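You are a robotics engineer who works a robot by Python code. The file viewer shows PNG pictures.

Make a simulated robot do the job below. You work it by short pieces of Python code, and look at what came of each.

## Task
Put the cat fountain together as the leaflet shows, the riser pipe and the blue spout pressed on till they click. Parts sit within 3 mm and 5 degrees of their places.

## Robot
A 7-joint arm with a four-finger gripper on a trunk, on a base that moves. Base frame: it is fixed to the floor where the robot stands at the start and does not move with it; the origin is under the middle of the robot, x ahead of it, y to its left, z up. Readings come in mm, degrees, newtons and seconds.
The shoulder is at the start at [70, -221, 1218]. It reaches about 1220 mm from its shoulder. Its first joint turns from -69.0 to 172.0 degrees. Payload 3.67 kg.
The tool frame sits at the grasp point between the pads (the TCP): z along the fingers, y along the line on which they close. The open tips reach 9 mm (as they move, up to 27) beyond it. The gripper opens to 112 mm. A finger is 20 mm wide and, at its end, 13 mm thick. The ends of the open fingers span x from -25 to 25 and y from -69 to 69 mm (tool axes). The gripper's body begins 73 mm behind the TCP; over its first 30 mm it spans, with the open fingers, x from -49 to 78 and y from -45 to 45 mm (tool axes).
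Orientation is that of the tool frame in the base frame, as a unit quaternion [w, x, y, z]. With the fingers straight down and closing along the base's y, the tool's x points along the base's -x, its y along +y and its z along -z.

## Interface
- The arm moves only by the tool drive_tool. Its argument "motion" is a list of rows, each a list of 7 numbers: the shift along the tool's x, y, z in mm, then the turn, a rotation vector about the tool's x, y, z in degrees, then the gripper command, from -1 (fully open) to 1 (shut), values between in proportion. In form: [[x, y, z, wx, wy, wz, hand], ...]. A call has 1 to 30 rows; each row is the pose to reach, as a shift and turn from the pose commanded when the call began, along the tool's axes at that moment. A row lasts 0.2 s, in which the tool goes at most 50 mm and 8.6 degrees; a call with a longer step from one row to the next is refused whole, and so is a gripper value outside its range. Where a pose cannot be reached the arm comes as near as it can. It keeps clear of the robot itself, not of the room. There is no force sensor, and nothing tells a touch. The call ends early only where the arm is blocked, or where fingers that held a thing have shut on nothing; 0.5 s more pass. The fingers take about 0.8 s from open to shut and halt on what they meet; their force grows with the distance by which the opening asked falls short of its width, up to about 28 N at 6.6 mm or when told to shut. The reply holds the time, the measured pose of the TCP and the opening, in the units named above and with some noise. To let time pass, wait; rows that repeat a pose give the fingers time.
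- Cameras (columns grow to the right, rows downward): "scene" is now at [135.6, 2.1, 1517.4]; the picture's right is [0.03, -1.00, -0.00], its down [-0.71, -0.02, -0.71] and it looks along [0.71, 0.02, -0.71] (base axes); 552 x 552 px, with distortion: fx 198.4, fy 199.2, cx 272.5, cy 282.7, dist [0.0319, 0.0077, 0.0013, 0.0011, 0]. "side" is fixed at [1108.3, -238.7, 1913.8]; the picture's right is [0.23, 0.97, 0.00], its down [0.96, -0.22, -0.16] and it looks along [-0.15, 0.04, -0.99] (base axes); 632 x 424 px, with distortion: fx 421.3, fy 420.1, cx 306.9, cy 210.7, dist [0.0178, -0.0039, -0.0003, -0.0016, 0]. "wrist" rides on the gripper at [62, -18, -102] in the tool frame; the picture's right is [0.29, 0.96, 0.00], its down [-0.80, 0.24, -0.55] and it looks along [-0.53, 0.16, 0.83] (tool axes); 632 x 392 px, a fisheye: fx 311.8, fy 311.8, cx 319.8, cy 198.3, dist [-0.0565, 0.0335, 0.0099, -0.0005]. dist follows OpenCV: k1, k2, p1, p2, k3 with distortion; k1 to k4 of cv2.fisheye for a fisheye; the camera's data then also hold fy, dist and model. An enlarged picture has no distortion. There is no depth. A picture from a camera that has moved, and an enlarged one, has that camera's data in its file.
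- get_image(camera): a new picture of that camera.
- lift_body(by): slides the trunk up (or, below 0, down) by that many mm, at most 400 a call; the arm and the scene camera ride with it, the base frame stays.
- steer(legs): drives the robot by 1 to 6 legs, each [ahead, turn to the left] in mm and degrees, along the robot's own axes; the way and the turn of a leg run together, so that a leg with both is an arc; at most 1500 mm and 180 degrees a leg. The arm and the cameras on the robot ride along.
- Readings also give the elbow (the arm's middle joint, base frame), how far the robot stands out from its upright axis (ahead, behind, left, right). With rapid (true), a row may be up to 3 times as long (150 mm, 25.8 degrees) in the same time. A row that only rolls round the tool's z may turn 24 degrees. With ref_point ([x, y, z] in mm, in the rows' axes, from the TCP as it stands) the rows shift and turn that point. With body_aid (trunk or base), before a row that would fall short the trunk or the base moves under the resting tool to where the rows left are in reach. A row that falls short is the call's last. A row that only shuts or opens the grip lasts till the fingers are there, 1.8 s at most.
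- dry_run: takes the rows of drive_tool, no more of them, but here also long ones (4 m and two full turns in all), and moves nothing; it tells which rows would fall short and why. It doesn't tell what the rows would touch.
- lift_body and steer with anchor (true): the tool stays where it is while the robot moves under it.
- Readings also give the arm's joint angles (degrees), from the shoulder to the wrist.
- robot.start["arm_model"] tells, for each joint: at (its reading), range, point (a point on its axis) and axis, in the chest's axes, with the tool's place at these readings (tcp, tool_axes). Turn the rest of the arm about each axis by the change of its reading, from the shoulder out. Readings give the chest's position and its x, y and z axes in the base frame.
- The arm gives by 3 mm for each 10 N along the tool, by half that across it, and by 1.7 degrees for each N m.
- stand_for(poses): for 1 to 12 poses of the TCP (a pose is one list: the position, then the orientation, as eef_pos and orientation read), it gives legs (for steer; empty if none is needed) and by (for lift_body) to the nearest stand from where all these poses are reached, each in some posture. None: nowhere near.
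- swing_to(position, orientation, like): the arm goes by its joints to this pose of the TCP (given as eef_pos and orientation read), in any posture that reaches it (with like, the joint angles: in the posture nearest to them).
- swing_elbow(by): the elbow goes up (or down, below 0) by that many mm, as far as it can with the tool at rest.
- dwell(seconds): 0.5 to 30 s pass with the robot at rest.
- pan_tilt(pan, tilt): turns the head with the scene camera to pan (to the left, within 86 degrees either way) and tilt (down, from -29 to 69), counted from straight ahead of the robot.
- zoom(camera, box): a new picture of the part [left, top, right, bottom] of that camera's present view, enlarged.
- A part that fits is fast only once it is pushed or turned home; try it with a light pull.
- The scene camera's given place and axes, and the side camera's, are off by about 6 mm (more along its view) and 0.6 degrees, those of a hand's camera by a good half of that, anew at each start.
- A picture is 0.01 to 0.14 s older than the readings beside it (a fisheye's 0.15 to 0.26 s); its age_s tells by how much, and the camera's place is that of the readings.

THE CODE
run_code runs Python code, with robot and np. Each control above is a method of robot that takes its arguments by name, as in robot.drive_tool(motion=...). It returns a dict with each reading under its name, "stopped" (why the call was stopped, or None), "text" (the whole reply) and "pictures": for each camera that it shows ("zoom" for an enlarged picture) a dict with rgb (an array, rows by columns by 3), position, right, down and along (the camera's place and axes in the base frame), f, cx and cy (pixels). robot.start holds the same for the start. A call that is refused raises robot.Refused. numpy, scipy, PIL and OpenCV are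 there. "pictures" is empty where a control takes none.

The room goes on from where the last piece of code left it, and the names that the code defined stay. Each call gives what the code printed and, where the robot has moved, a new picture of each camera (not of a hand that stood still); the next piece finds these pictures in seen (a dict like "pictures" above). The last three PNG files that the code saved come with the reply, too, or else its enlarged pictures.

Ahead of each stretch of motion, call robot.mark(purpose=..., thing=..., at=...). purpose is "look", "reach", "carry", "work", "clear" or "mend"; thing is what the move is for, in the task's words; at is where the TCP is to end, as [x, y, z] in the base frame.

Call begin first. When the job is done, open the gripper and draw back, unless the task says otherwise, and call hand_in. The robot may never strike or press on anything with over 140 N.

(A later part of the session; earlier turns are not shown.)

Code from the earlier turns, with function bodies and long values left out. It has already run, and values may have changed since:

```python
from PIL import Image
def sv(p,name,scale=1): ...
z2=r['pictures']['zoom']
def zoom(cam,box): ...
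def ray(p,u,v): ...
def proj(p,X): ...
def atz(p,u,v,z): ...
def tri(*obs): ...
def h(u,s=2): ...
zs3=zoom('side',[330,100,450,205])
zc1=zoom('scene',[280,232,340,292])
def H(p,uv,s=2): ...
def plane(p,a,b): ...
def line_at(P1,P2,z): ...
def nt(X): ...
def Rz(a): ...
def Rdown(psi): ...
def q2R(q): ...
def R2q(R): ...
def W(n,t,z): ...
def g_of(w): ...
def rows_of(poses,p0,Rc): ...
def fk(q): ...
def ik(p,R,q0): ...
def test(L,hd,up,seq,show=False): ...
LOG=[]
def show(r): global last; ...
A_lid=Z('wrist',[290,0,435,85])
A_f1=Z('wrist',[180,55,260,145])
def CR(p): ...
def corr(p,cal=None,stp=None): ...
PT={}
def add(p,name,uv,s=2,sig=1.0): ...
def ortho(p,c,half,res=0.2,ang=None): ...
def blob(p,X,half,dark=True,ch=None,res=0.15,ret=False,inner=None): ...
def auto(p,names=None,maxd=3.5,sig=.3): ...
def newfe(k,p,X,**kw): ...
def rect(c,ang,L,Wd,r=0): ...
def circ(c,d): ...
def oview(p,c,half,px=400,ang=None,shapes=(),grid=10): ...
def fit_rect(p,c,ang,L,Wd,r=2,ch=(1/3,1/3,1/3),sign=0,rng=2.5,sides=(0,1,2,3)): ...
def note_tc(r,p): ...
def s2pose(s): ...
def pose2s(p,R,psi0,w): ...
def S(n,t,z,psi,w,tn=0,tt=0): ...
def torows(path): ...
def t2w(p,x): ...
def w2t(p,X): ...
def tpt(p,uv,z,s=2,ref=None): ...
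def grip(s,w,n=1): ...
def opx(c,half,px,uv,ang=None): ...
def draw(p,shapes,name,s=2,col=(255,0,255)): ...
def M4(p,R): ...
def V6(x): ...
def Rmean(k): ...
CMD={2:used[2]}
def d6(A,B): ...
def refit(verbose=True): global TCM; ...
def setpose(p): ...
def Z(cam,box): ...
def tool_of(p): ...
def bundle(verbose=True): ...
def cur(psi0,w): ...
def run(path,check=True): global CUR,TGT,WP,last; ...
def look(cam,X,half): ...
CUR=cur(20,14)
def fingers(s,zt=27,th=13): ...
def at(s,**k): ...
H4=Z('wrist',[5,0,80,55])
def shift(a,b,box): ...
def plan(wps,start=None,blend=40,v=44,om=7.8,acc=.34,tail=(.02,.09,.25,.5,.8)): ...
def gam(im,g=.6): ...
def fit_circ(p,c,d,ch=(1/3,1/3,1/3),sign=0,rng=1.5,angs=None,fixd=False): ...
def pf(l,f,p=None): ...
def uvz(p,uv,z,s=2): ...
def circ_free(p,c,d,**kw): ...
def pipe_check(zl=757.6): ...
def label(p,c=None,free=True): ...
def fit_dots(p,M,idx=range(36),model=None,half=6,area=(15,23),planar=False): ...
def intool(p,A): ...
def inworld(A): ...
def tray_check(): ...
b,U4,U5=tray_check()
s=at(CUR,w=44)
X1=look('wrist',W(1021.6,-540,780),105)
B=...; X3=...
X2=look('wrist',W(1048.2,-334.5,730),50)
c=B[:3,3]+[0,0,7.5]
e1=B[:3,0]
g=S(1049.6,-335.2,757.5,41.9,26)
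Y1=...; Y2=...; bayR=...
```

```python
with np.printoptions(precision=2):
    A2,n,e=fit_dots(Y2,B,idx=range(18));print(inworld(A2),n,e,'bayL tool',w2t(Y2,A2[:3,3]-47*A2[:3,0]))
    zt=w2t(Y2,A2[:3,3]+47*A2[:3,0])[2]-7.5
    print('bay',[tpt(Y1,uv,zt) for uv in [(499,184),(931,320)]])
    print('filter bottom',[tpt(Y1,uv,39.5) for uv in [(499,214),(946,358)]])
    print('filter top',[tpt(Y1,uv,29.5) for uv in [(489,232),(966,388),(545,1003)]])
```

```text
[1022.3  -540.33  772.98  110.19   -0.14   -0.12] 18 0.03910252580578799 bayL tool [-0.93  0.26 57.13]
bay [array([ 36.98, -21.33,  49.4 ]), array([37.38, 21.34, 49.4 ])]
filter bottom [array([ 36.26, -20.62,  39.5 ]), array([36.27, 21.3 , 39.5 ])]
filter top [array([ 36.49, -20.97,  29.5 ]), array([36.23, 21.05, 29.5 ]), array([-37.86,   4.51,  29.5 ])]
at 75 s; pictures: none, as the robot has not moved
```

```python
run(plan([at(CUR,z=814.3,n=CUR[0]+.1,t=CUR[1]-.1)],v=6,acc=.6,tail=(.2,.6)))
Y4=Z('wrist',[225,40,425,270]);Y5=Z('wrist',[60,0,300,220]);sv(Y4,'a.png',2)
with np.printoptions(precision=2):
    A2,n,e=fit_dots(Y5,B,idx=range(18));print(inworld(A2),n,e,'bayL tool',w2t(Y5,A2[:3,3]-47*A2[:3,0]))
```

```text
st 31 rows 5 stopped None t 76.5 w 10.3 cmd [1020.9  -493.71  814.3    20.2     0.      0.      0.  ] 
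 eef-cmd [ 0.09 -1.09 -1.    0.06  0.34 -0.05] cam-cmd [ 0.2  -0.99 -2.12 -0.14  0.28  0.15]
 q [100.1, 19.2, -43.6, 83.6, -111.6, 43.2, 111.0] elbow [ 867.8 -190.6 1376.9] chest z 1317.6
[1021.88 -540.52  773.74  110.1    -0.14   -0.18] 18 0.03140721276670888 bayL tool [-0.49  0.18 40.68]
at 77 s; pictures: scene, wrist, side, a.png
```

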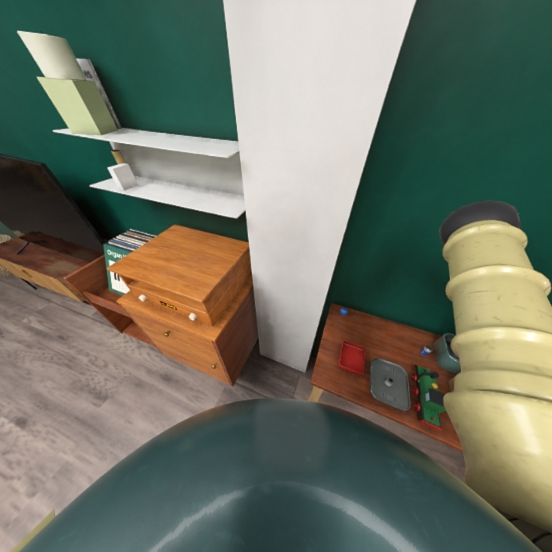

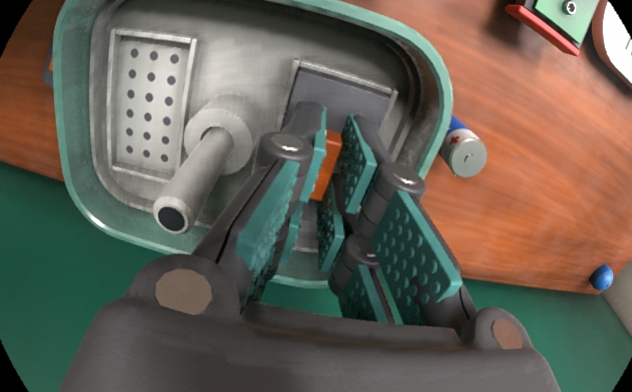

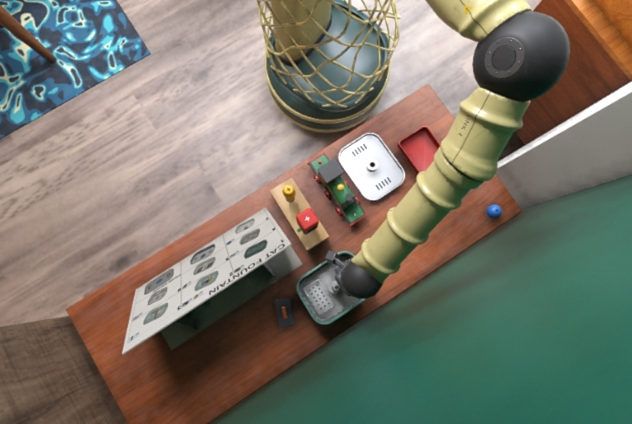

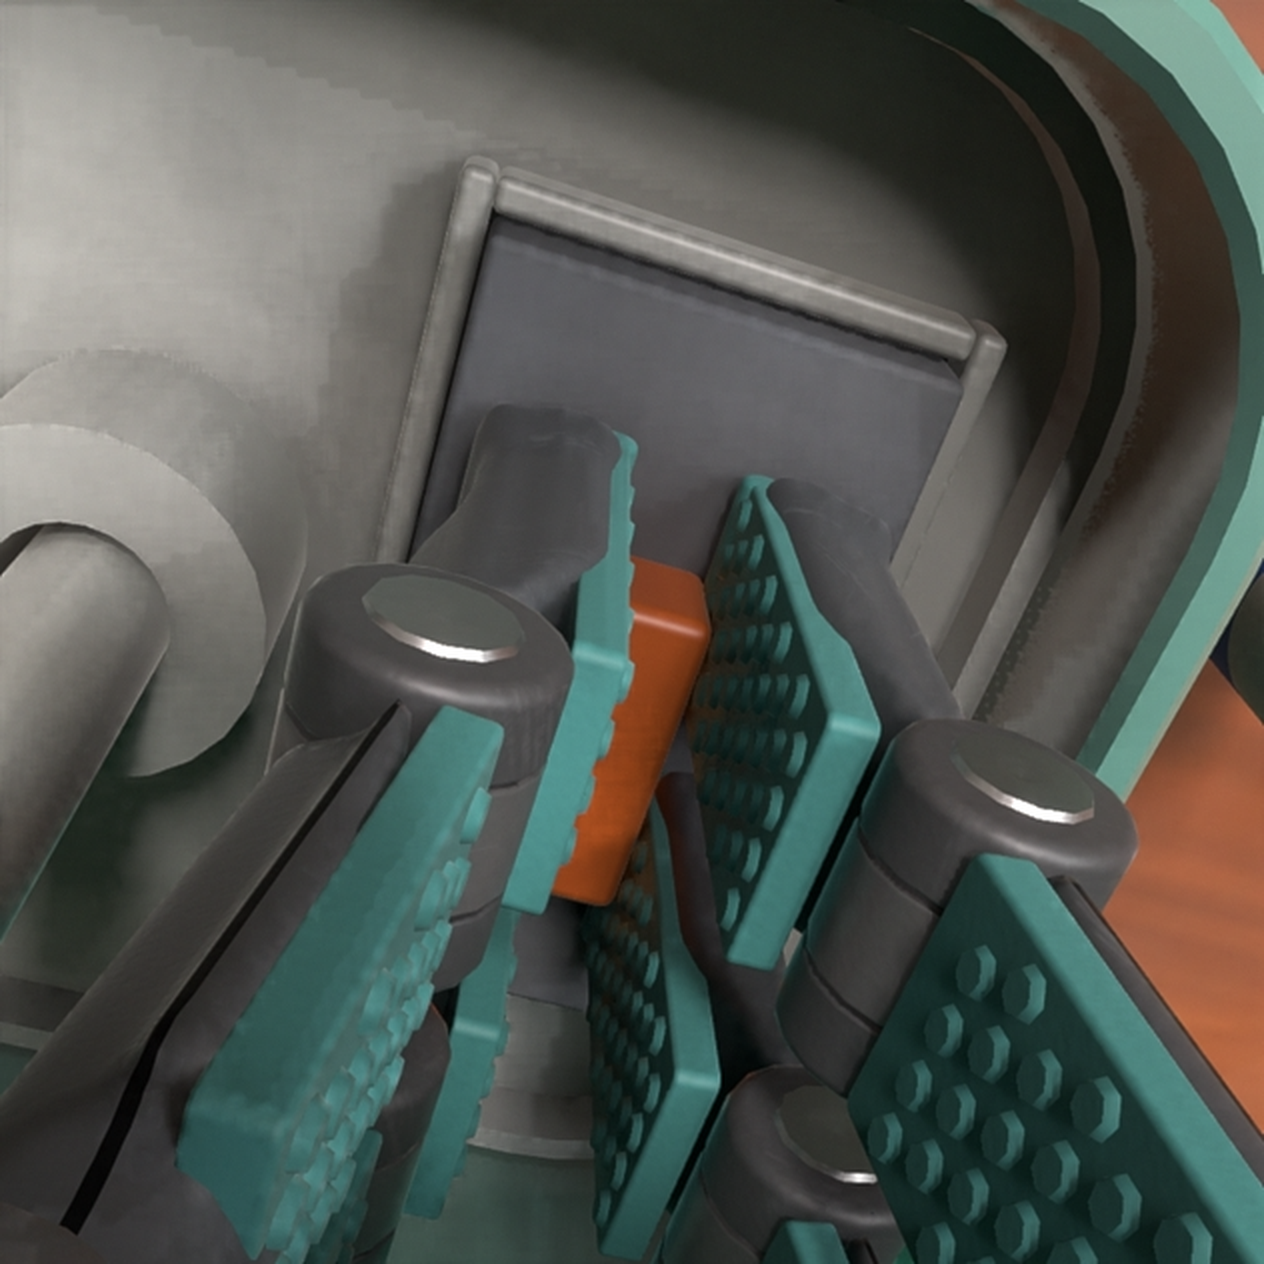

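```python
robot.mark(purpose='clear',thing='first filter',at=list(W(CUR[0],CUR[1],CUR[2])))
run(grip(CUR,22))
robot.mark(purpose='reach',thing='second filter',at=list(W(1009.2,-689.7,757.5)))
path=plan([at(CUR,z=912),S(1012,-689.7,912,0,26),S(1009.4,-689.3,785,-1.1,26)],blend=[30,50,0],v=38,acc=.4)
run(path)
Z1=look('wrist',W(1009.2,-689.7,730),50);sv(gam(np.array(Image.fromarray(Z1['rgb']).resize((1264,1264),Image.LANCZOS))),'a.png')
pf('f2',fit_rect(Z1,W(1009.2,-689.7,728),-1.1,74,41,r=2,ch=(1,0,-1),sign=1),Z1)
```

```text
st 32 rows 1 stopped None t 77.1 w 22.5 cmd [1020.9  -493.71  814.3    20.2     0.      0.     22.  ] 
 eef-cmd [ 1.45 -1.46 -1.7   0.17  0.32 -0.05] cam-cmd [-0.34 -3.12 -2.5  -0.16  0.26  0.07]
 q [100.0, 19.3, -43.6, 83.5, -111.7, 43.4, 111.1] elbow [ 867.8 -190.6 1376.9] chest z 1317.6
st 33 rows 15 stopped None t 81.3 w 25.2 cmd [1009.4 -689.3  785.    -1.1    0.     0.    26. ] 
 eef-cmd [ 0.04 -3.5  -4.2   0.08  0.22  0.07] cam-cmd [ 0.37 -4.74 -2.68 -0.08  0.19  0.02]
 q [89.4, 35.6, -46.4, 62.9, -112.9, 52.1, 130.8] elbow [ 841.5 -336.4 1287.3] chest z 1318.1
f2 [1009.66 -688.29  728.  ] -0.92 75.36 41.84 0.08 [ 0.11  1.03 57.  ]
at 81 s; pictures: scene, wrist, side, a.png
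```

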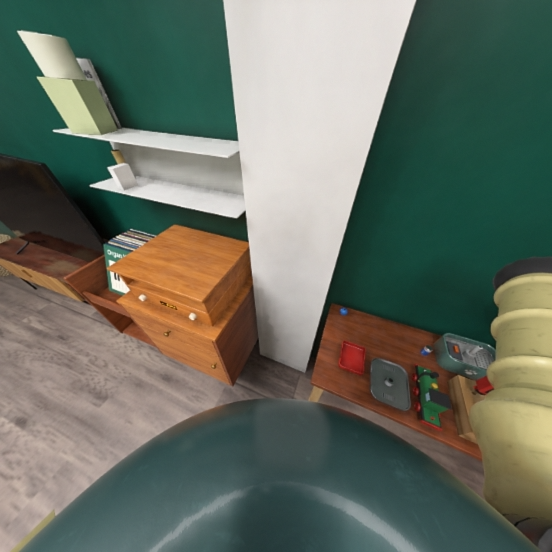

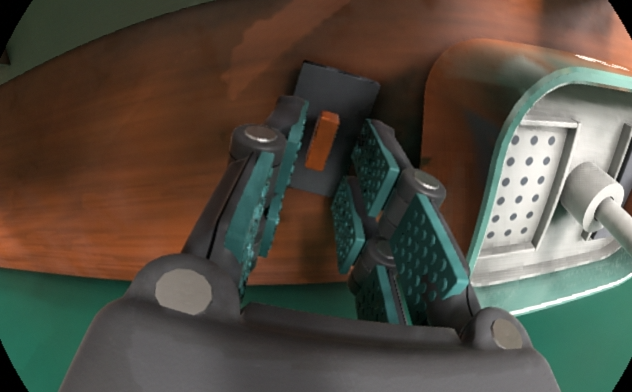

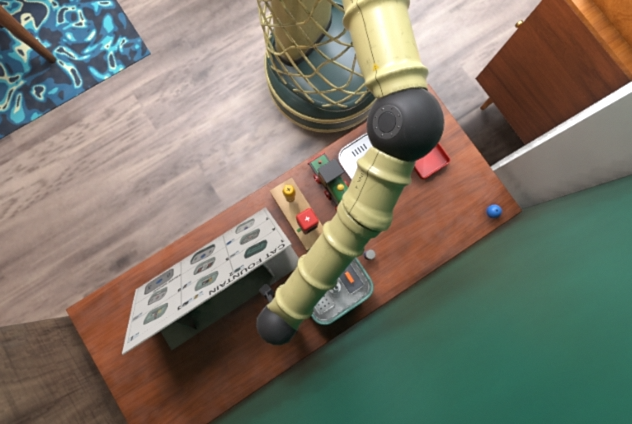

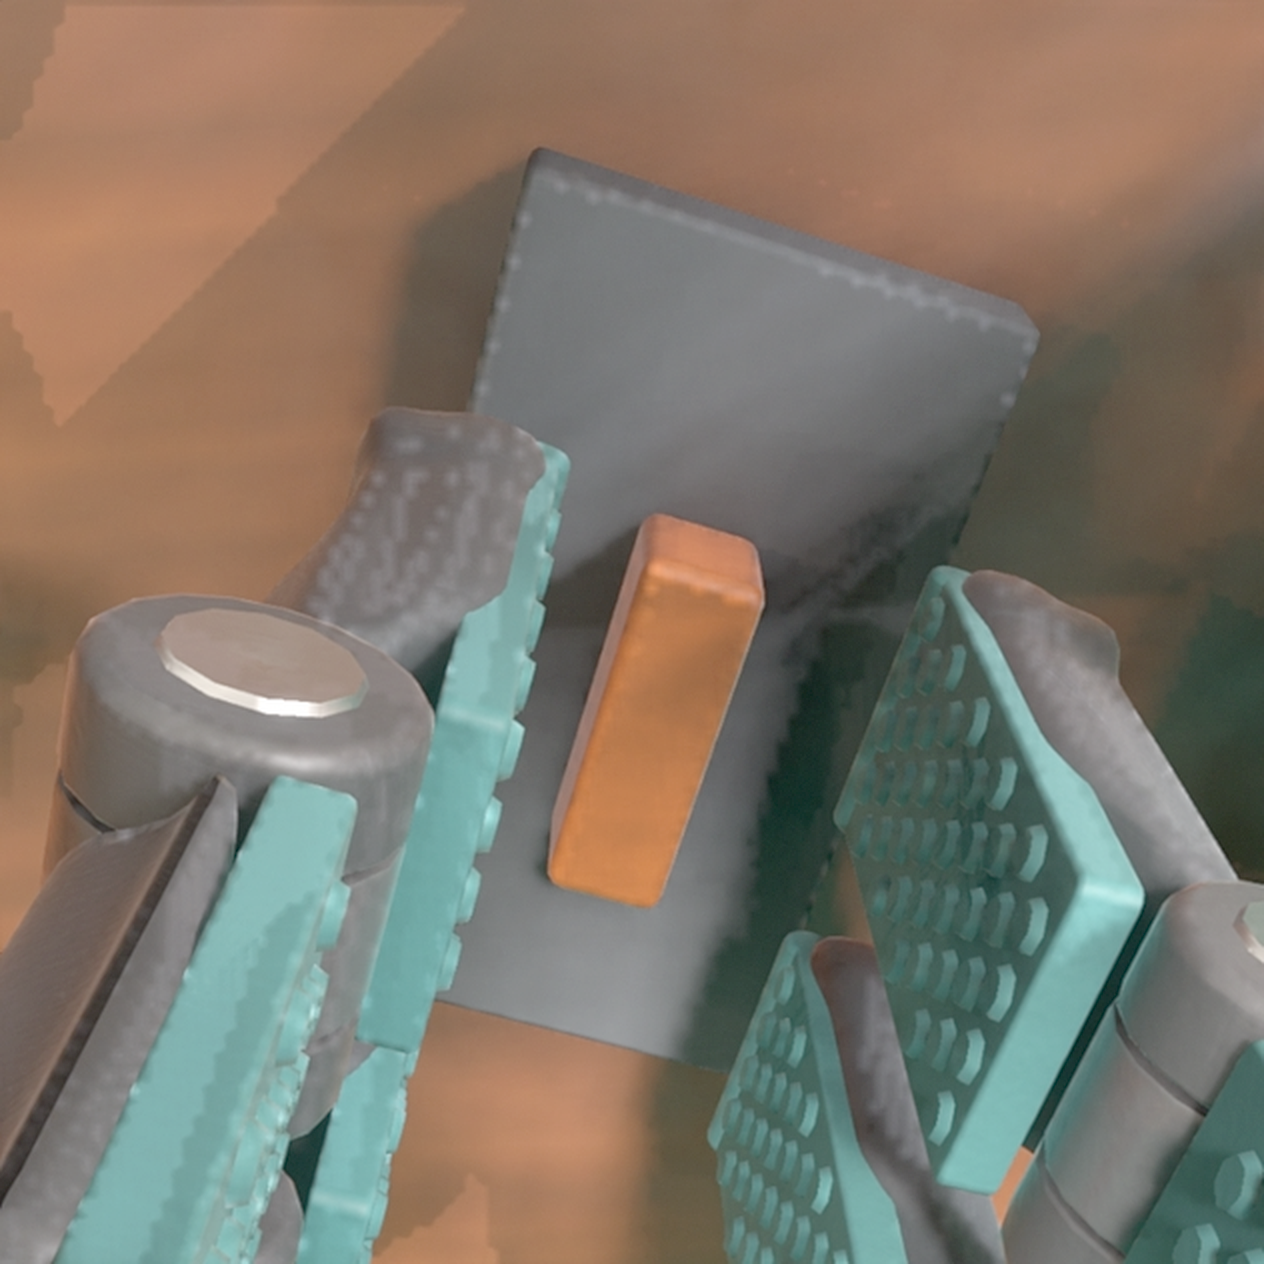

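```python
with np.printoptions(precision=2):
    for z in (728,730):
        P=np.array([w2t(Z1,uvz(Z1,uv,z)) for uv in [(527,167),(1041,333),(600,1041)]]);print(z,P.ravel())
    for z in (741,743):
        P=np.array([w2t(Z1,uvz(Z1,uv,z)) for uv in [(649,558),(766,597),(657,911),(546,882)]]);print(z,P.ravel(),P.mean(0))
    Z2=Z('wrist',[480,115,590,255])
    A3,n,e=fit_dots(Z2,B,idx=range(18));print(inworld(A3),n,e,nt(A3[:3,3]+47*A3[:3,0]),bayR)
print(last['text'])
Z3=Z('side',[215,235,330,350]);sv(Z3,'a.png',2)
for l in LOG[-8:]: print(l['robot x, y, heading'],l['chest position'],l['chest axes'][2])
```

```text
728 [ 36.1  -20.12  57.    36.22  21.74  57.   -37.47   6.93  57.  ]
730 [ 36.41 -20.11  55.    36.53  21.22  55.   -36.23   6.59  55.  ]
741 [ 14.22  -3.96  44.    13.88   5.68  44.   -15.2    5.74  44.   -15.22  -4.14  44.  ] [-0.58  0.83 44.  ]
743 [ 14.87  -4.17  42.    14.53   5.34  42.   -14.15   5.39  42.   -14.17  -4.35  42.  ] [ 0.27  0.55 42.  ]
[1022.29 -540.79  773.75  110.12    0.22    0.01] 17 0.07612979966987155 [1022.8  -587.79  773.57] [1022.01 -588.3   775.07]
clock: 81.3
eef_pos: [1182.8, -316.1, 780.8]
orientation: [-0.002, 0.009, 1.0, 0.0]
gripper_width: 25.2
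joint angles: [89.4, 35.6, -46.4, 62.9, -112.9, 52.1, 130.8]
elbow: [905.5, -36.2, 1287.3]
joints allow a turn about the tool's z of: [40.0, -320.0]
trunk travel left (down, up): [-766.0, 74.0]
robot x, y, heading: [191.4, 69.0, 40.2]
stands out: [582.0, 280.0, 300.0, 990.0]
chest position: [193.8, 67.7, 1318.1]
chest axes: [[0.7621, 0.6475, -0.0003], [-0.6475, 0.7621, 0.0021], [0.0016, -0.0014, 1.0]]
head pan, tilt: [1.7, 45.1]
[191.4, 69.1, 40.2] [192.0, 68.6, 1318.0] [0.001, -0.0005, 1.0]
[191.4, 69.1, 40.2] [192.5, 68.9, 1318.1] [0.0008, -0.0005, 1.0]
[191.4, 69.1, 40.2] [192.6, 68.8, 1317.8] [0.0006, -0.0004, 1.0]
[191.4, 69.1, 40.2] [192.3, 69.0, 1317.7] [0.0004, -0.0002, 1.0]
[191.4, 69.0, 40.1] [192.8, 68.9, 1317.5] [0.0008, -0.0003, 1.0]
[191.4, 69.1, 40.2] [192.7, 68.9, 1317.6] [0.0007, -0.0003, 1.0]
[191.4, 69.1, 40.2] [192.8, 68.8, 1317.6] [0.0008, -0.0004, 1.0]
[191.4, 69.0, 40.2] [193.8, 67.7, 1318.1] [0.0016, -0.0014, 1.0]
at 81 s; pictures: a.png
```

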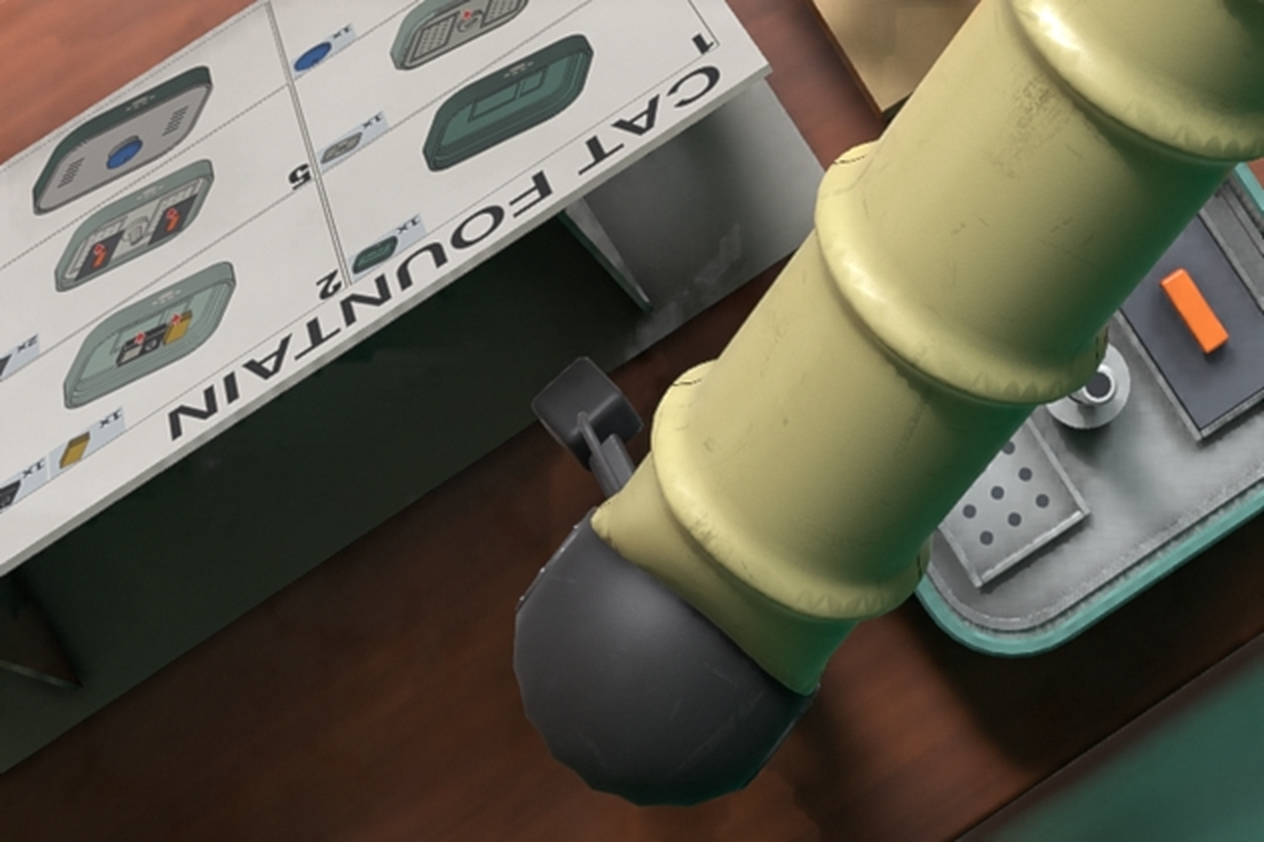

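```python
g=S(1010.1,-688.2,759,-1.0,24)
run(plan([g],v=14,acc=.5,tail=(.15,.6))+grip(g,0))
Y0=Z('wrist',[225,50,425,270]);sv(Y0,'c.png')
if 6<last['gripper_width']<13:
    robot.mark(purpose='carry',thing='second filter',at=list(W(bayR[0],bayR[1],815)))
    run(plan([at(CUR,z=866),S(bayR[0]+.3,bayR[1]+.7,866,20.2,0),S(bayR[0]+.3,bayR[1]+.7,830,20.2,0)],blend=[28,18,0],v=30,acc=.3))
    Y1=Z('wrist',[225,40,425,270]);sv(Y1,'a.png',2)
```

```text
st 34 rows 5 stopped None t 83.1 w 9.9 cmd [1010.1 -688.2  759.    -1.     0.     0.     0. ] 
 eef-cmd [-0.49 -2.01 -1.5  -0.07  0.15 -0.03] cam-cmd [-0.95 -2.35  0.5  -0.09  0.03  0.01]
 q [86.4, 36.0, -44.8, 60.6, -111.9, 51.7, 131.5] elbow [ 840.9 -342.1 1269.1] chest z 1317.4
st 35 rows 13 stopped None t 86.7 w 9.9 cmd [1022.31 -587.6   830.     20.2     0.      0.      0.  ] 
 eef-cmd [-0.48  1.38 -0.7   0.    0.   -0.16] cam-cmd [-0.62 -0.01 -0.62 -0.11  0.01 -0.17]
 q [99.4, 26.6, -46.5, 76.7, -115.1, 47.2, 110.4] elbow [ 863.  -262.  1364.9] chest z 1317.1
at 87 s; pictures: scene, wrist, side, c.png, a.png
```

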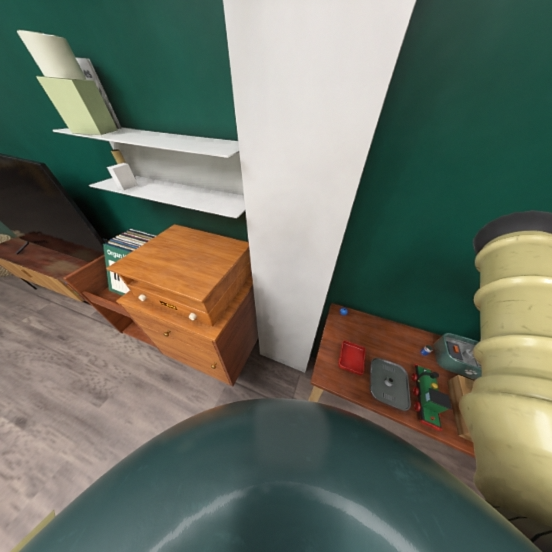

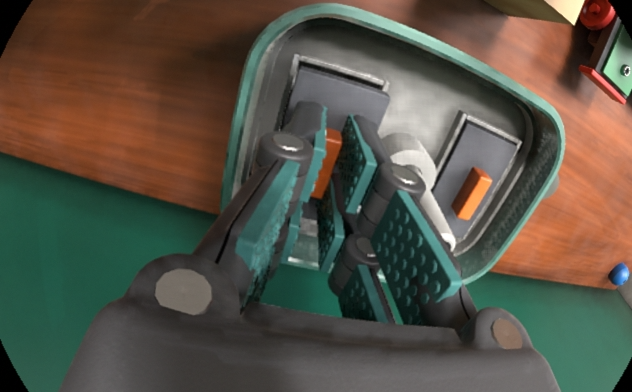

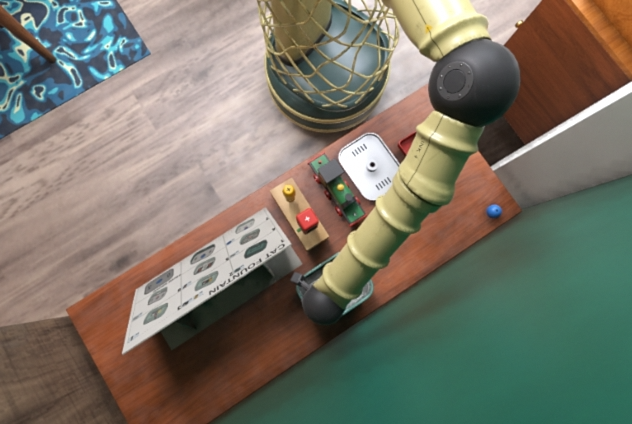

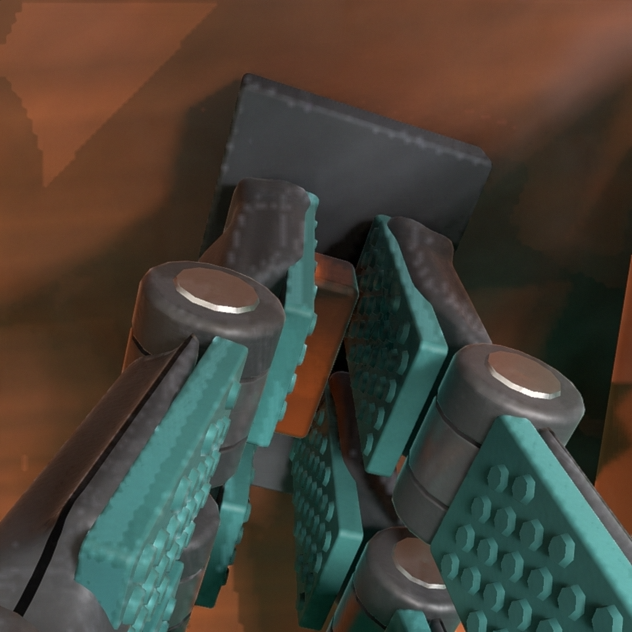

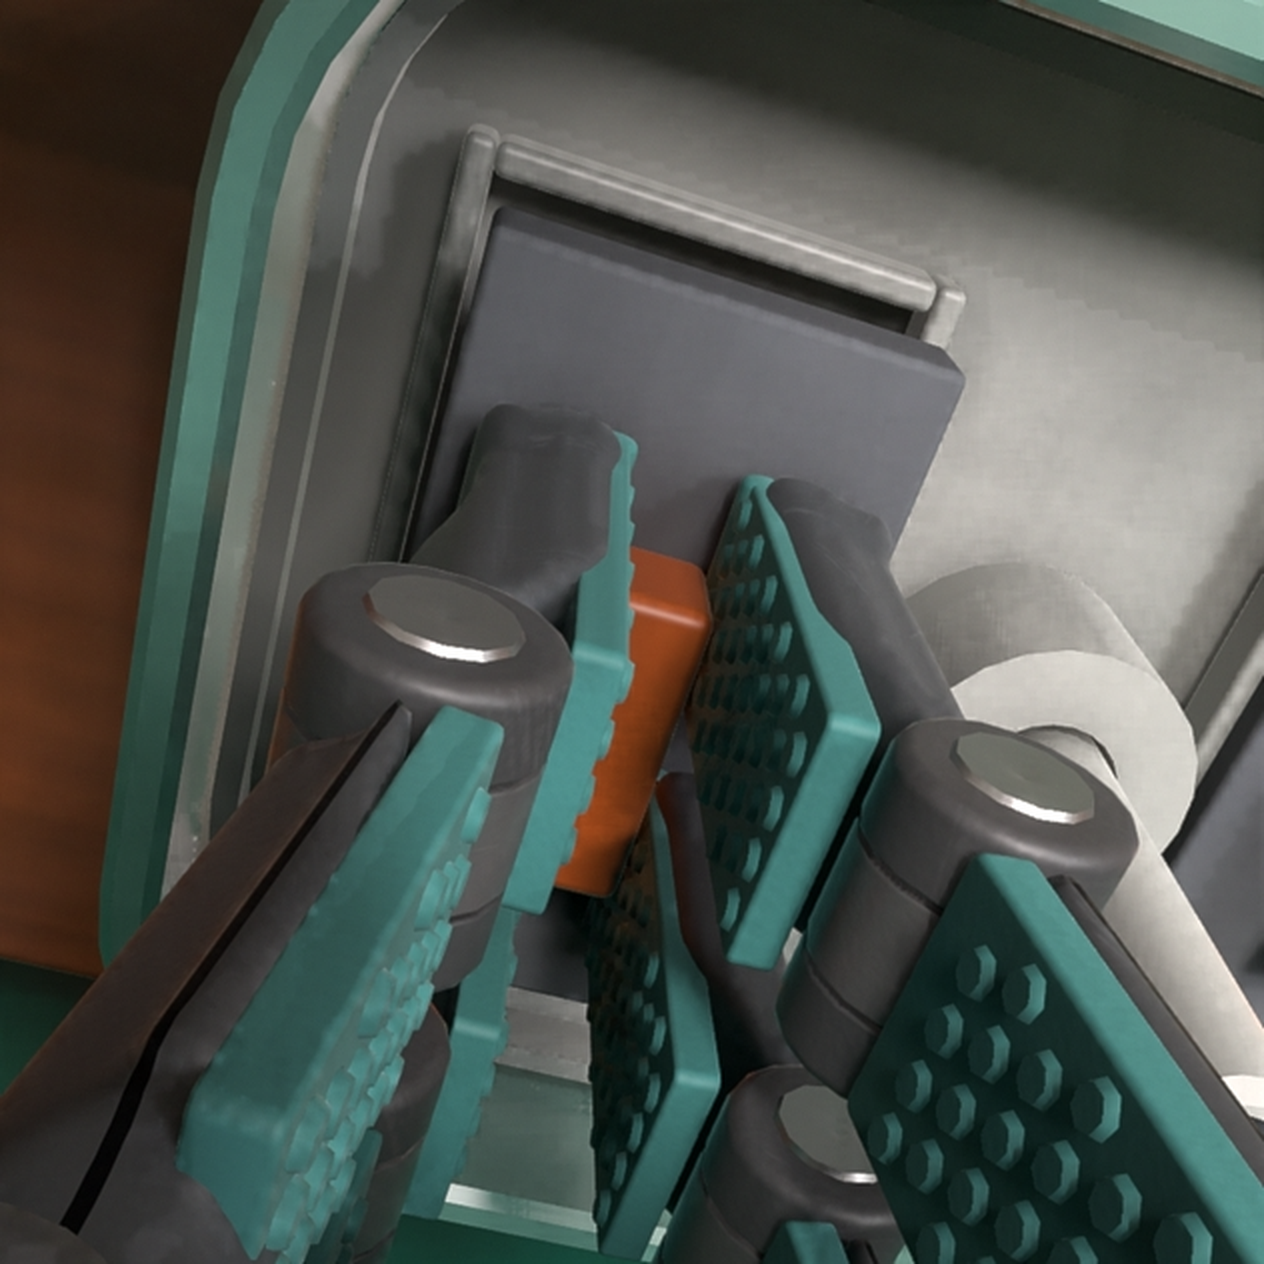

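```python
with np.printoptions(precision=2):
    bay=np.array([tpt(Y1,uv,48) for uv in [(492,173),(932,313)]]);fb=np.array([tpt(Y1,uv,40.3) for uv in [(499,206),(946,349)]]);print(bay,fb)
    d=bay.mean(0)-fb.mean(0)-[1,-.2,0];d[2]=0;d=nt(tool_of(Y1)[1]@d);print(d)
assert np.abs(d).max()<1.5
s1=at(CUR,z=827,n=CUR[0]+d[0],t=CUR[1]+d[1])
run([s1]+plan([at(s1,z=814.5)],start=s1,v=6,acc=.8,tail=(.2,.6)))
Y4=Z('wrist',[225,40,425,270]);sv(Y4,'a.png',2)
lh=nt(PT['lid hub']);d=PT['slot3']+PT['slot5']-PT['slot0']-PT['slot2'];la=np.degrees(np.arctan2(d[1],d[0]));print(lh,la,nt(PT['slot1']),nt(PT['slot4']))
pf('hole',fit_circ(A_lid,PT['lid hub'],15.5,sign=1))
for z in (734,737,740):
    for p in (zs3,): pf('lid rim',fit_rect(p,W(lh[0],lh[1],z),la,180,140,r=32,sign=-1))
sv(A_lid,'b.png',2);sv(H4,'c.png',2)
```

```text
[[ 37.89 -22.15  48.  ]
 [ 38.21  20.79  48.  ]] [[ 36.74 -20.79  40.3 ]
 [ 36.86  21.2   40.3 ]]
[-0.24 -0.69  0.  ]
st 36 rows 5 stopped None t 88.0 w 9.9 cmd [1022.06 -588.29  814.5    20.2     0.      0.      0.  ] 
 eef-cmd [ 0.03 -0.78 -1.5   0.11 -0.02 -0.16] cam-cmd [ 0.19 -0.24 -0.52 -0.01  0.04 -0.09]
 q [97.8, 27.1, -45.6, 75.5, -114.4, 46.9, 110.4] elbow [ 861.6 -260.3 1350.8] chest z 1317.1
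[ 793.7 -263.   751.6] 21.038770246185937 [ 733.8 -264.7  728.8] [ 853.8 -261.5  728.7]
hole [ 793.66 -263.    751.57] 15.69 0.03 
lid rim [ 793.36 -262.36  734.  ] 21.08 180.91 140.74 0.05 
lid rim [ 793.79 -263.21  737.  ] 21.08 180.45 140.39 0.05 
lid rim [ 794.21 -264.05  740.  ] 21.09 180.0 140.03 0.05
at 88 s; pictures: scene, wrist, side, a.png, b.png, c.png
```

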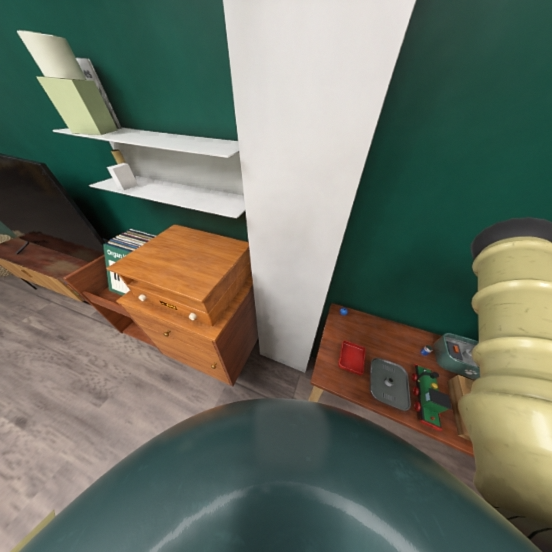

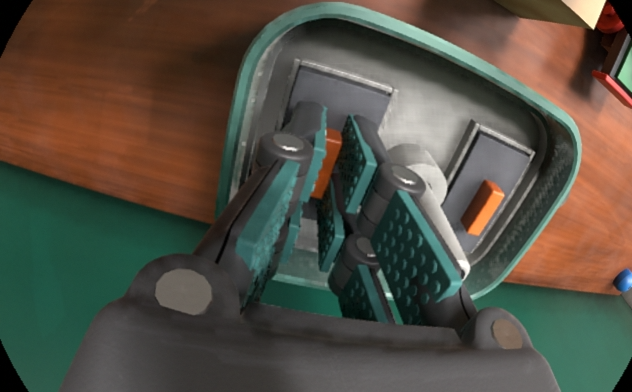

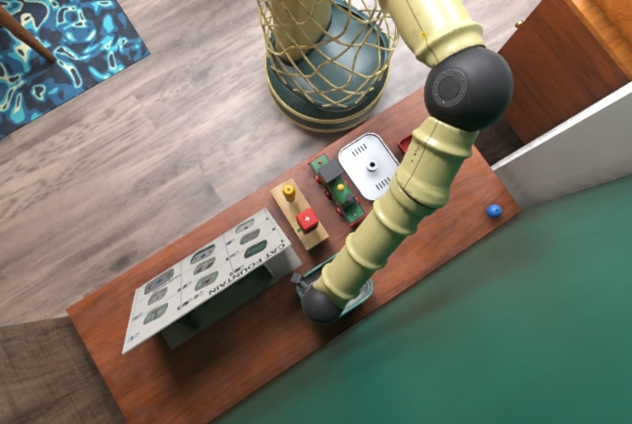

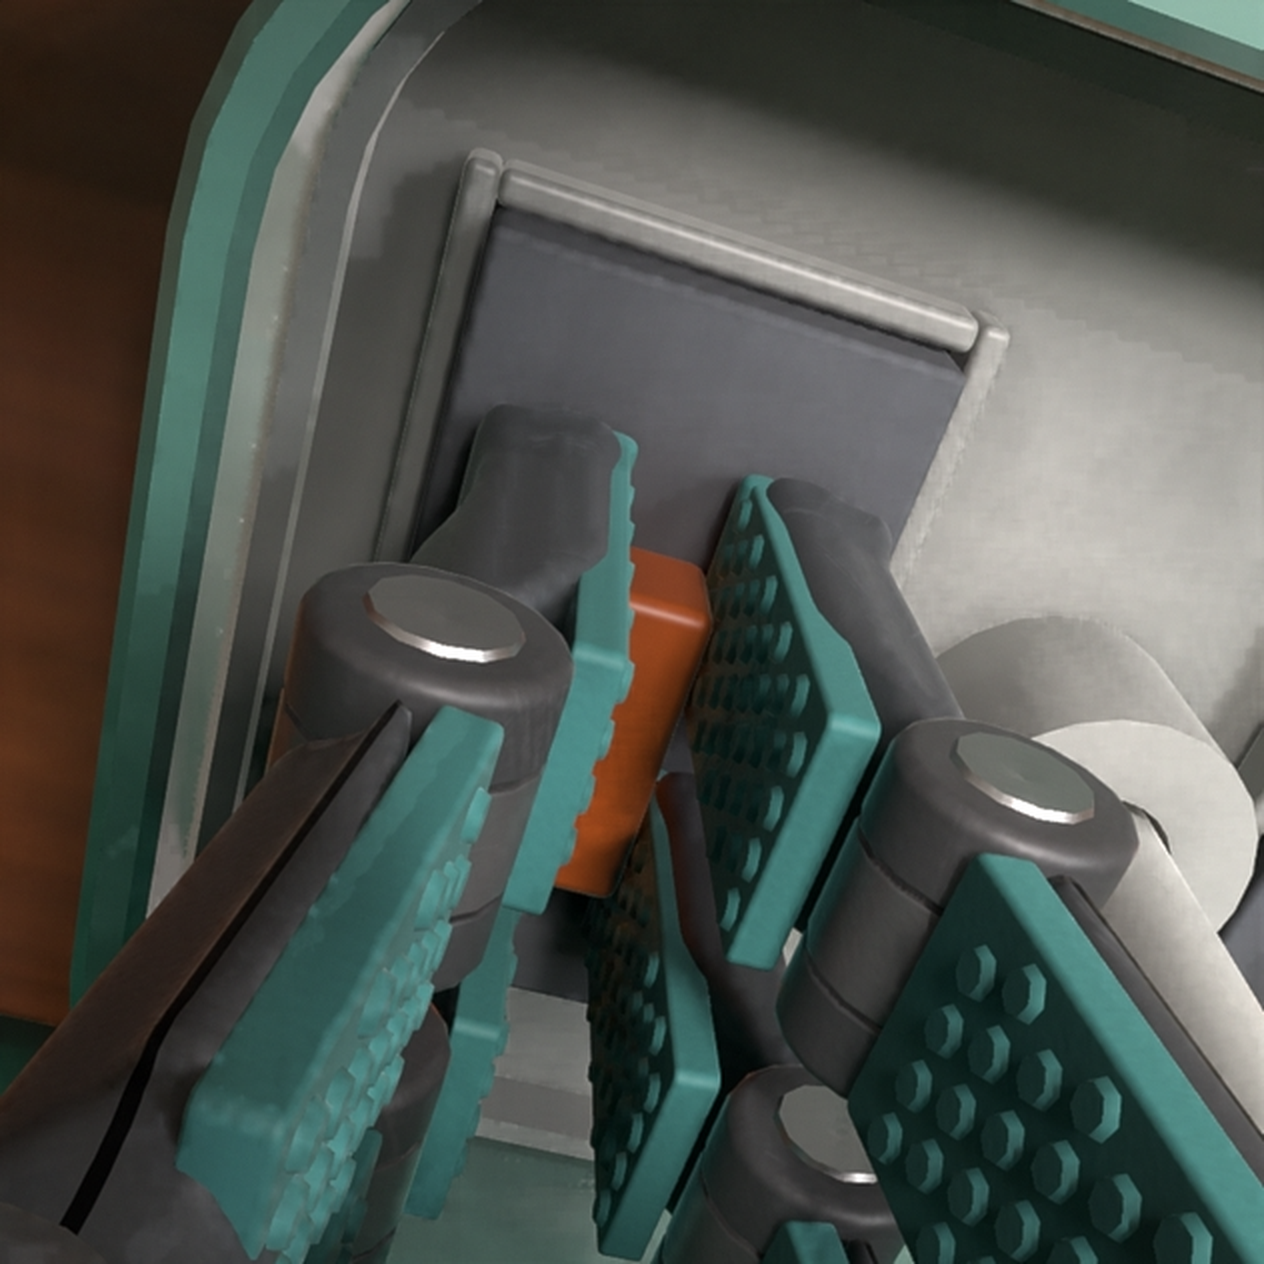

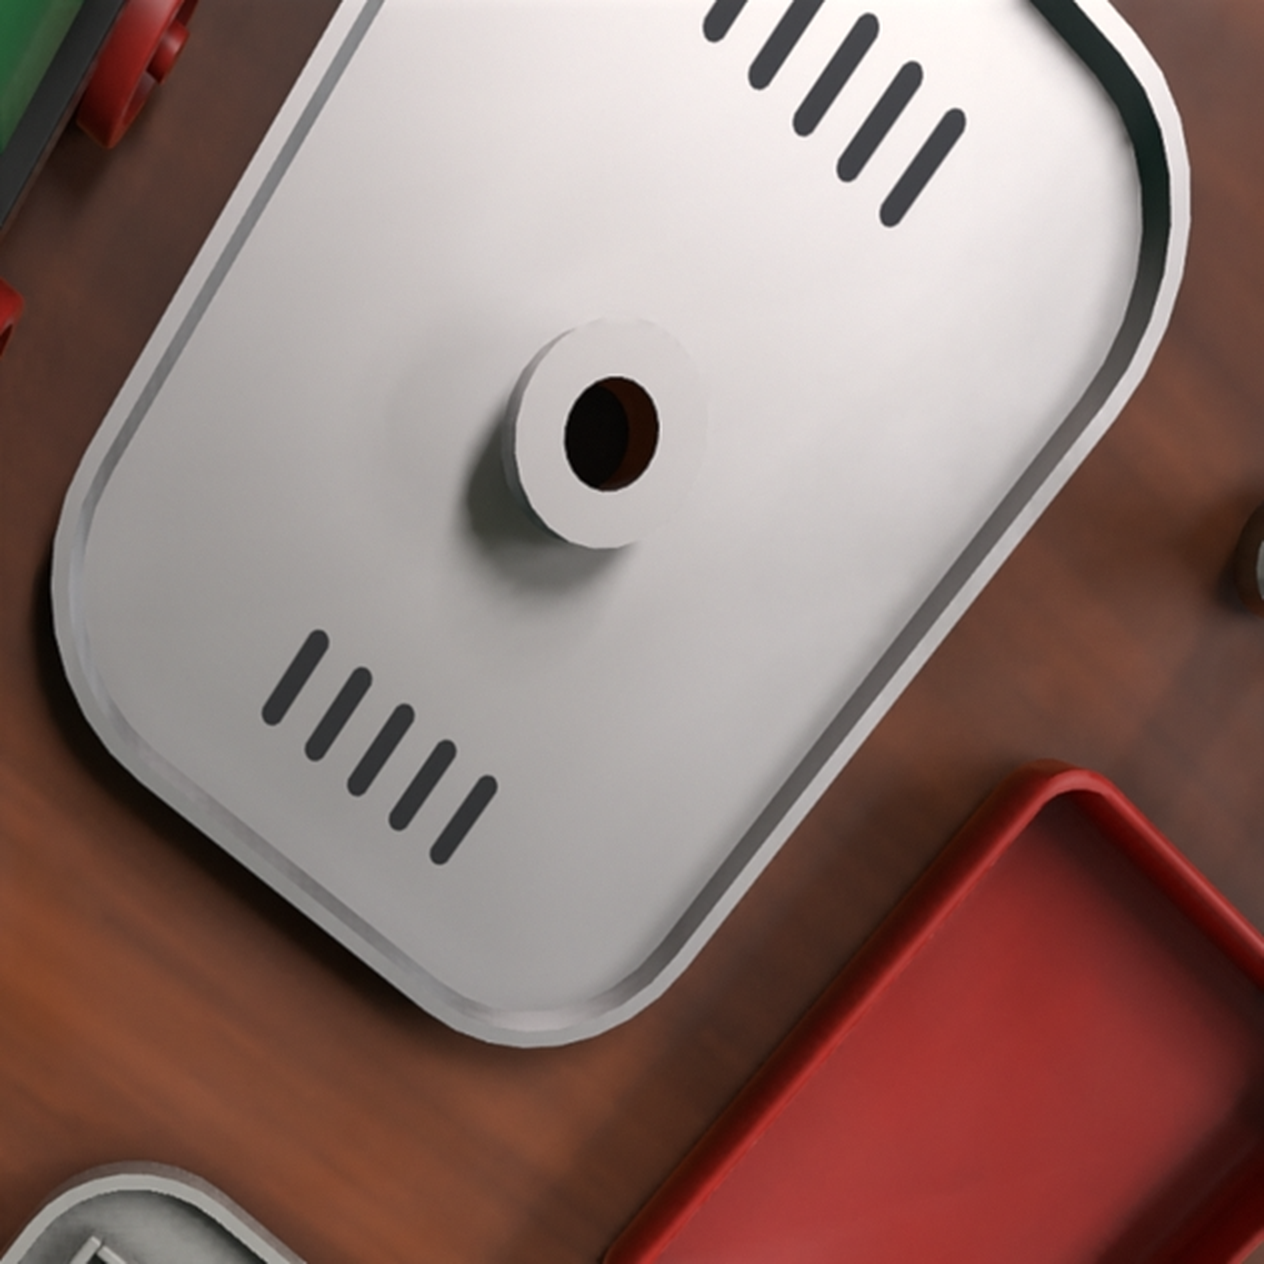

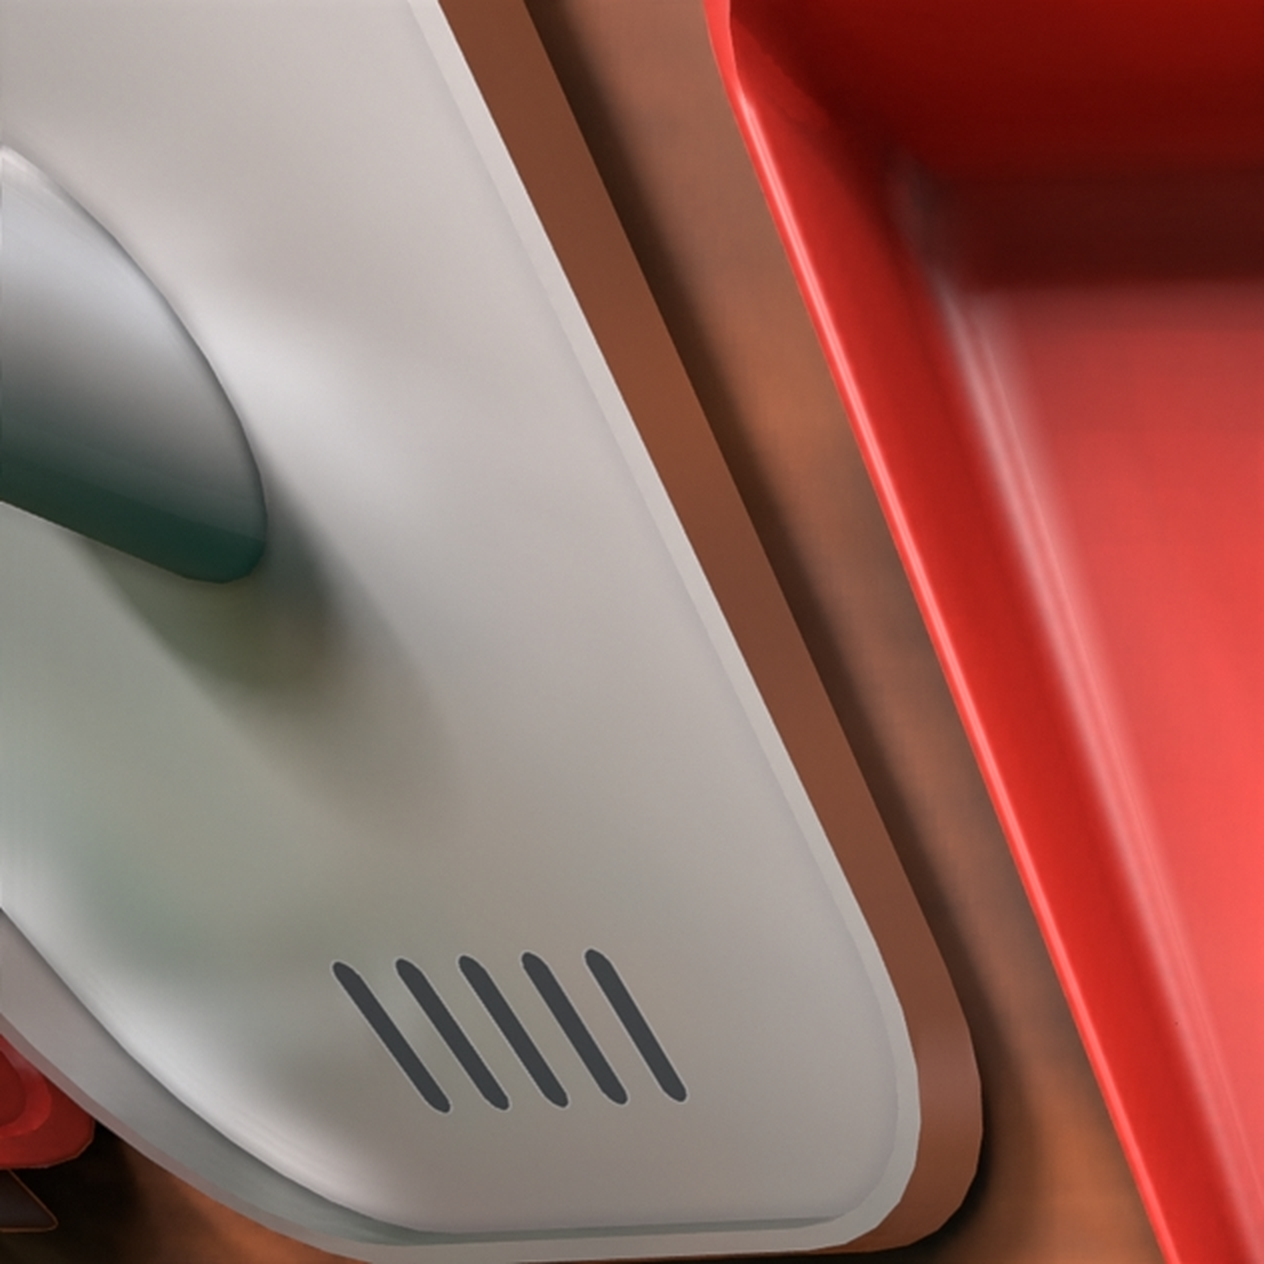

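```python
for a,b in [((191,465),(350,963)),((270,577),(285,851))]:
    X,e=tri(H(corr(zs3),a),H(corr(zc1),b));print('roof',nt(X),e)
robot.mark(purpose='clear',thing='second filter',at=list(W(CUR[0],CUR[1],CUR[2])))
run(grip(CUR,22))
robot.mark(purpose='reach',thing='lid',at=list(W(lh[0],lh[1],759)))
run(plan([at(CUR,z=914),S(1005,-380,914,20.5,40),S(lh[0],lh[1],890,21.05,50),S(lh[0],lh[1],795,21.05,50)],blend=[30,80,45,0],v=42,acc=.34))
L5=look('wrist',W(lh[0],lh[1],751.6),24);L6=look('wrist',W(lh[0],lh[1],730),115)
pf('hole',fit_circ(L5,PT['lid hub'],15.7,sign=1,rng=2.5),L5)
L7=Z('side',[285,250,390,325]);sv(L7,'a.png',2);L8=look('scene',W(1021,-540,790),115);sv(L8,'b.png',2)
pf('pipe top side',fit_circ(L7,W(1021.8,-540.7,850.4),9,sign=1));pf('rim',fit_rect(L7,W(1021.6,-540.5,803),20.25,140,180,r=32,ch=(-1,1,0),sign=-1))
SLOTS=np.array([[sx*60,y,0] for sx in (1,-1) for y in (-20,-10,0,10,20)],float)
def fit_lid(p,M,**k): return fit_dots(p,M,idx=range(10),model=SLOTS,half=14,area=(55,75),**k)
with np.printoptions(precision=2):
    A,n,e=fit_lid(L6,CMD[L6['st']]@V6(np.array([0,0,66.2,0,0,0])));print(intool(L6,A),n,e)
```

```text
roof [ 736.4 -358.2  824.7] [0.1, 0.1]
roof [ 782.  -357.4  824.5] [0.6, 0.6]
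st 37 rows 1 stopped None t 88.6 w 22.5 cmd [1022.06 -588.29  814.5    20.2     0.      0.     22.  ] 
 eef-cmd [ 0.21 -0.84 -0.5   0.13  0.09 -0.16] cam-cmd [ 0.27 -1.01 -1.74 -0.02  0.06 -0.18]
 q [97.7, 27.1, -45.6, 75.3, -114.5, 47.0, 110.5] elbow [ 859.1 -263.  1351.4] chest z 1317.1
st 38 rows 19 stopped None t 93.4 w 50.5 cmd [ 793.67 -263.01  795.     21.05    0.      0.     50.  ] 
 eef-cmd [-0.43 -0.49  0.4  -0.21  0.15 -0.2 ] cam-cmd [ 0.08  0.1  -0.19 -0.3   0.2  -0.23]
 q [108.4, 4.6, -27.5, 122.8, -64.9, 27.1, 68.1] elbow [ 838.6  -56.3 1450. ] chest z 1317.6
hole [ 794.48 -263.16  751.57] 15.81 0.0 [-0.8  -0.17 43.43]
pipe top side [1021.68 -540.62  850.4 ] 8.84 0.03 
rim [1021.86 -541.2   803.  ] 20.18 140.25 180.2 0.05 
[-1.14 -0.31 66.77 -0.84 -0.16 -0.2 ] 10 0.03931199793333917
at 93 s; pictures: scene, wrist, side, a.png, b.png
```

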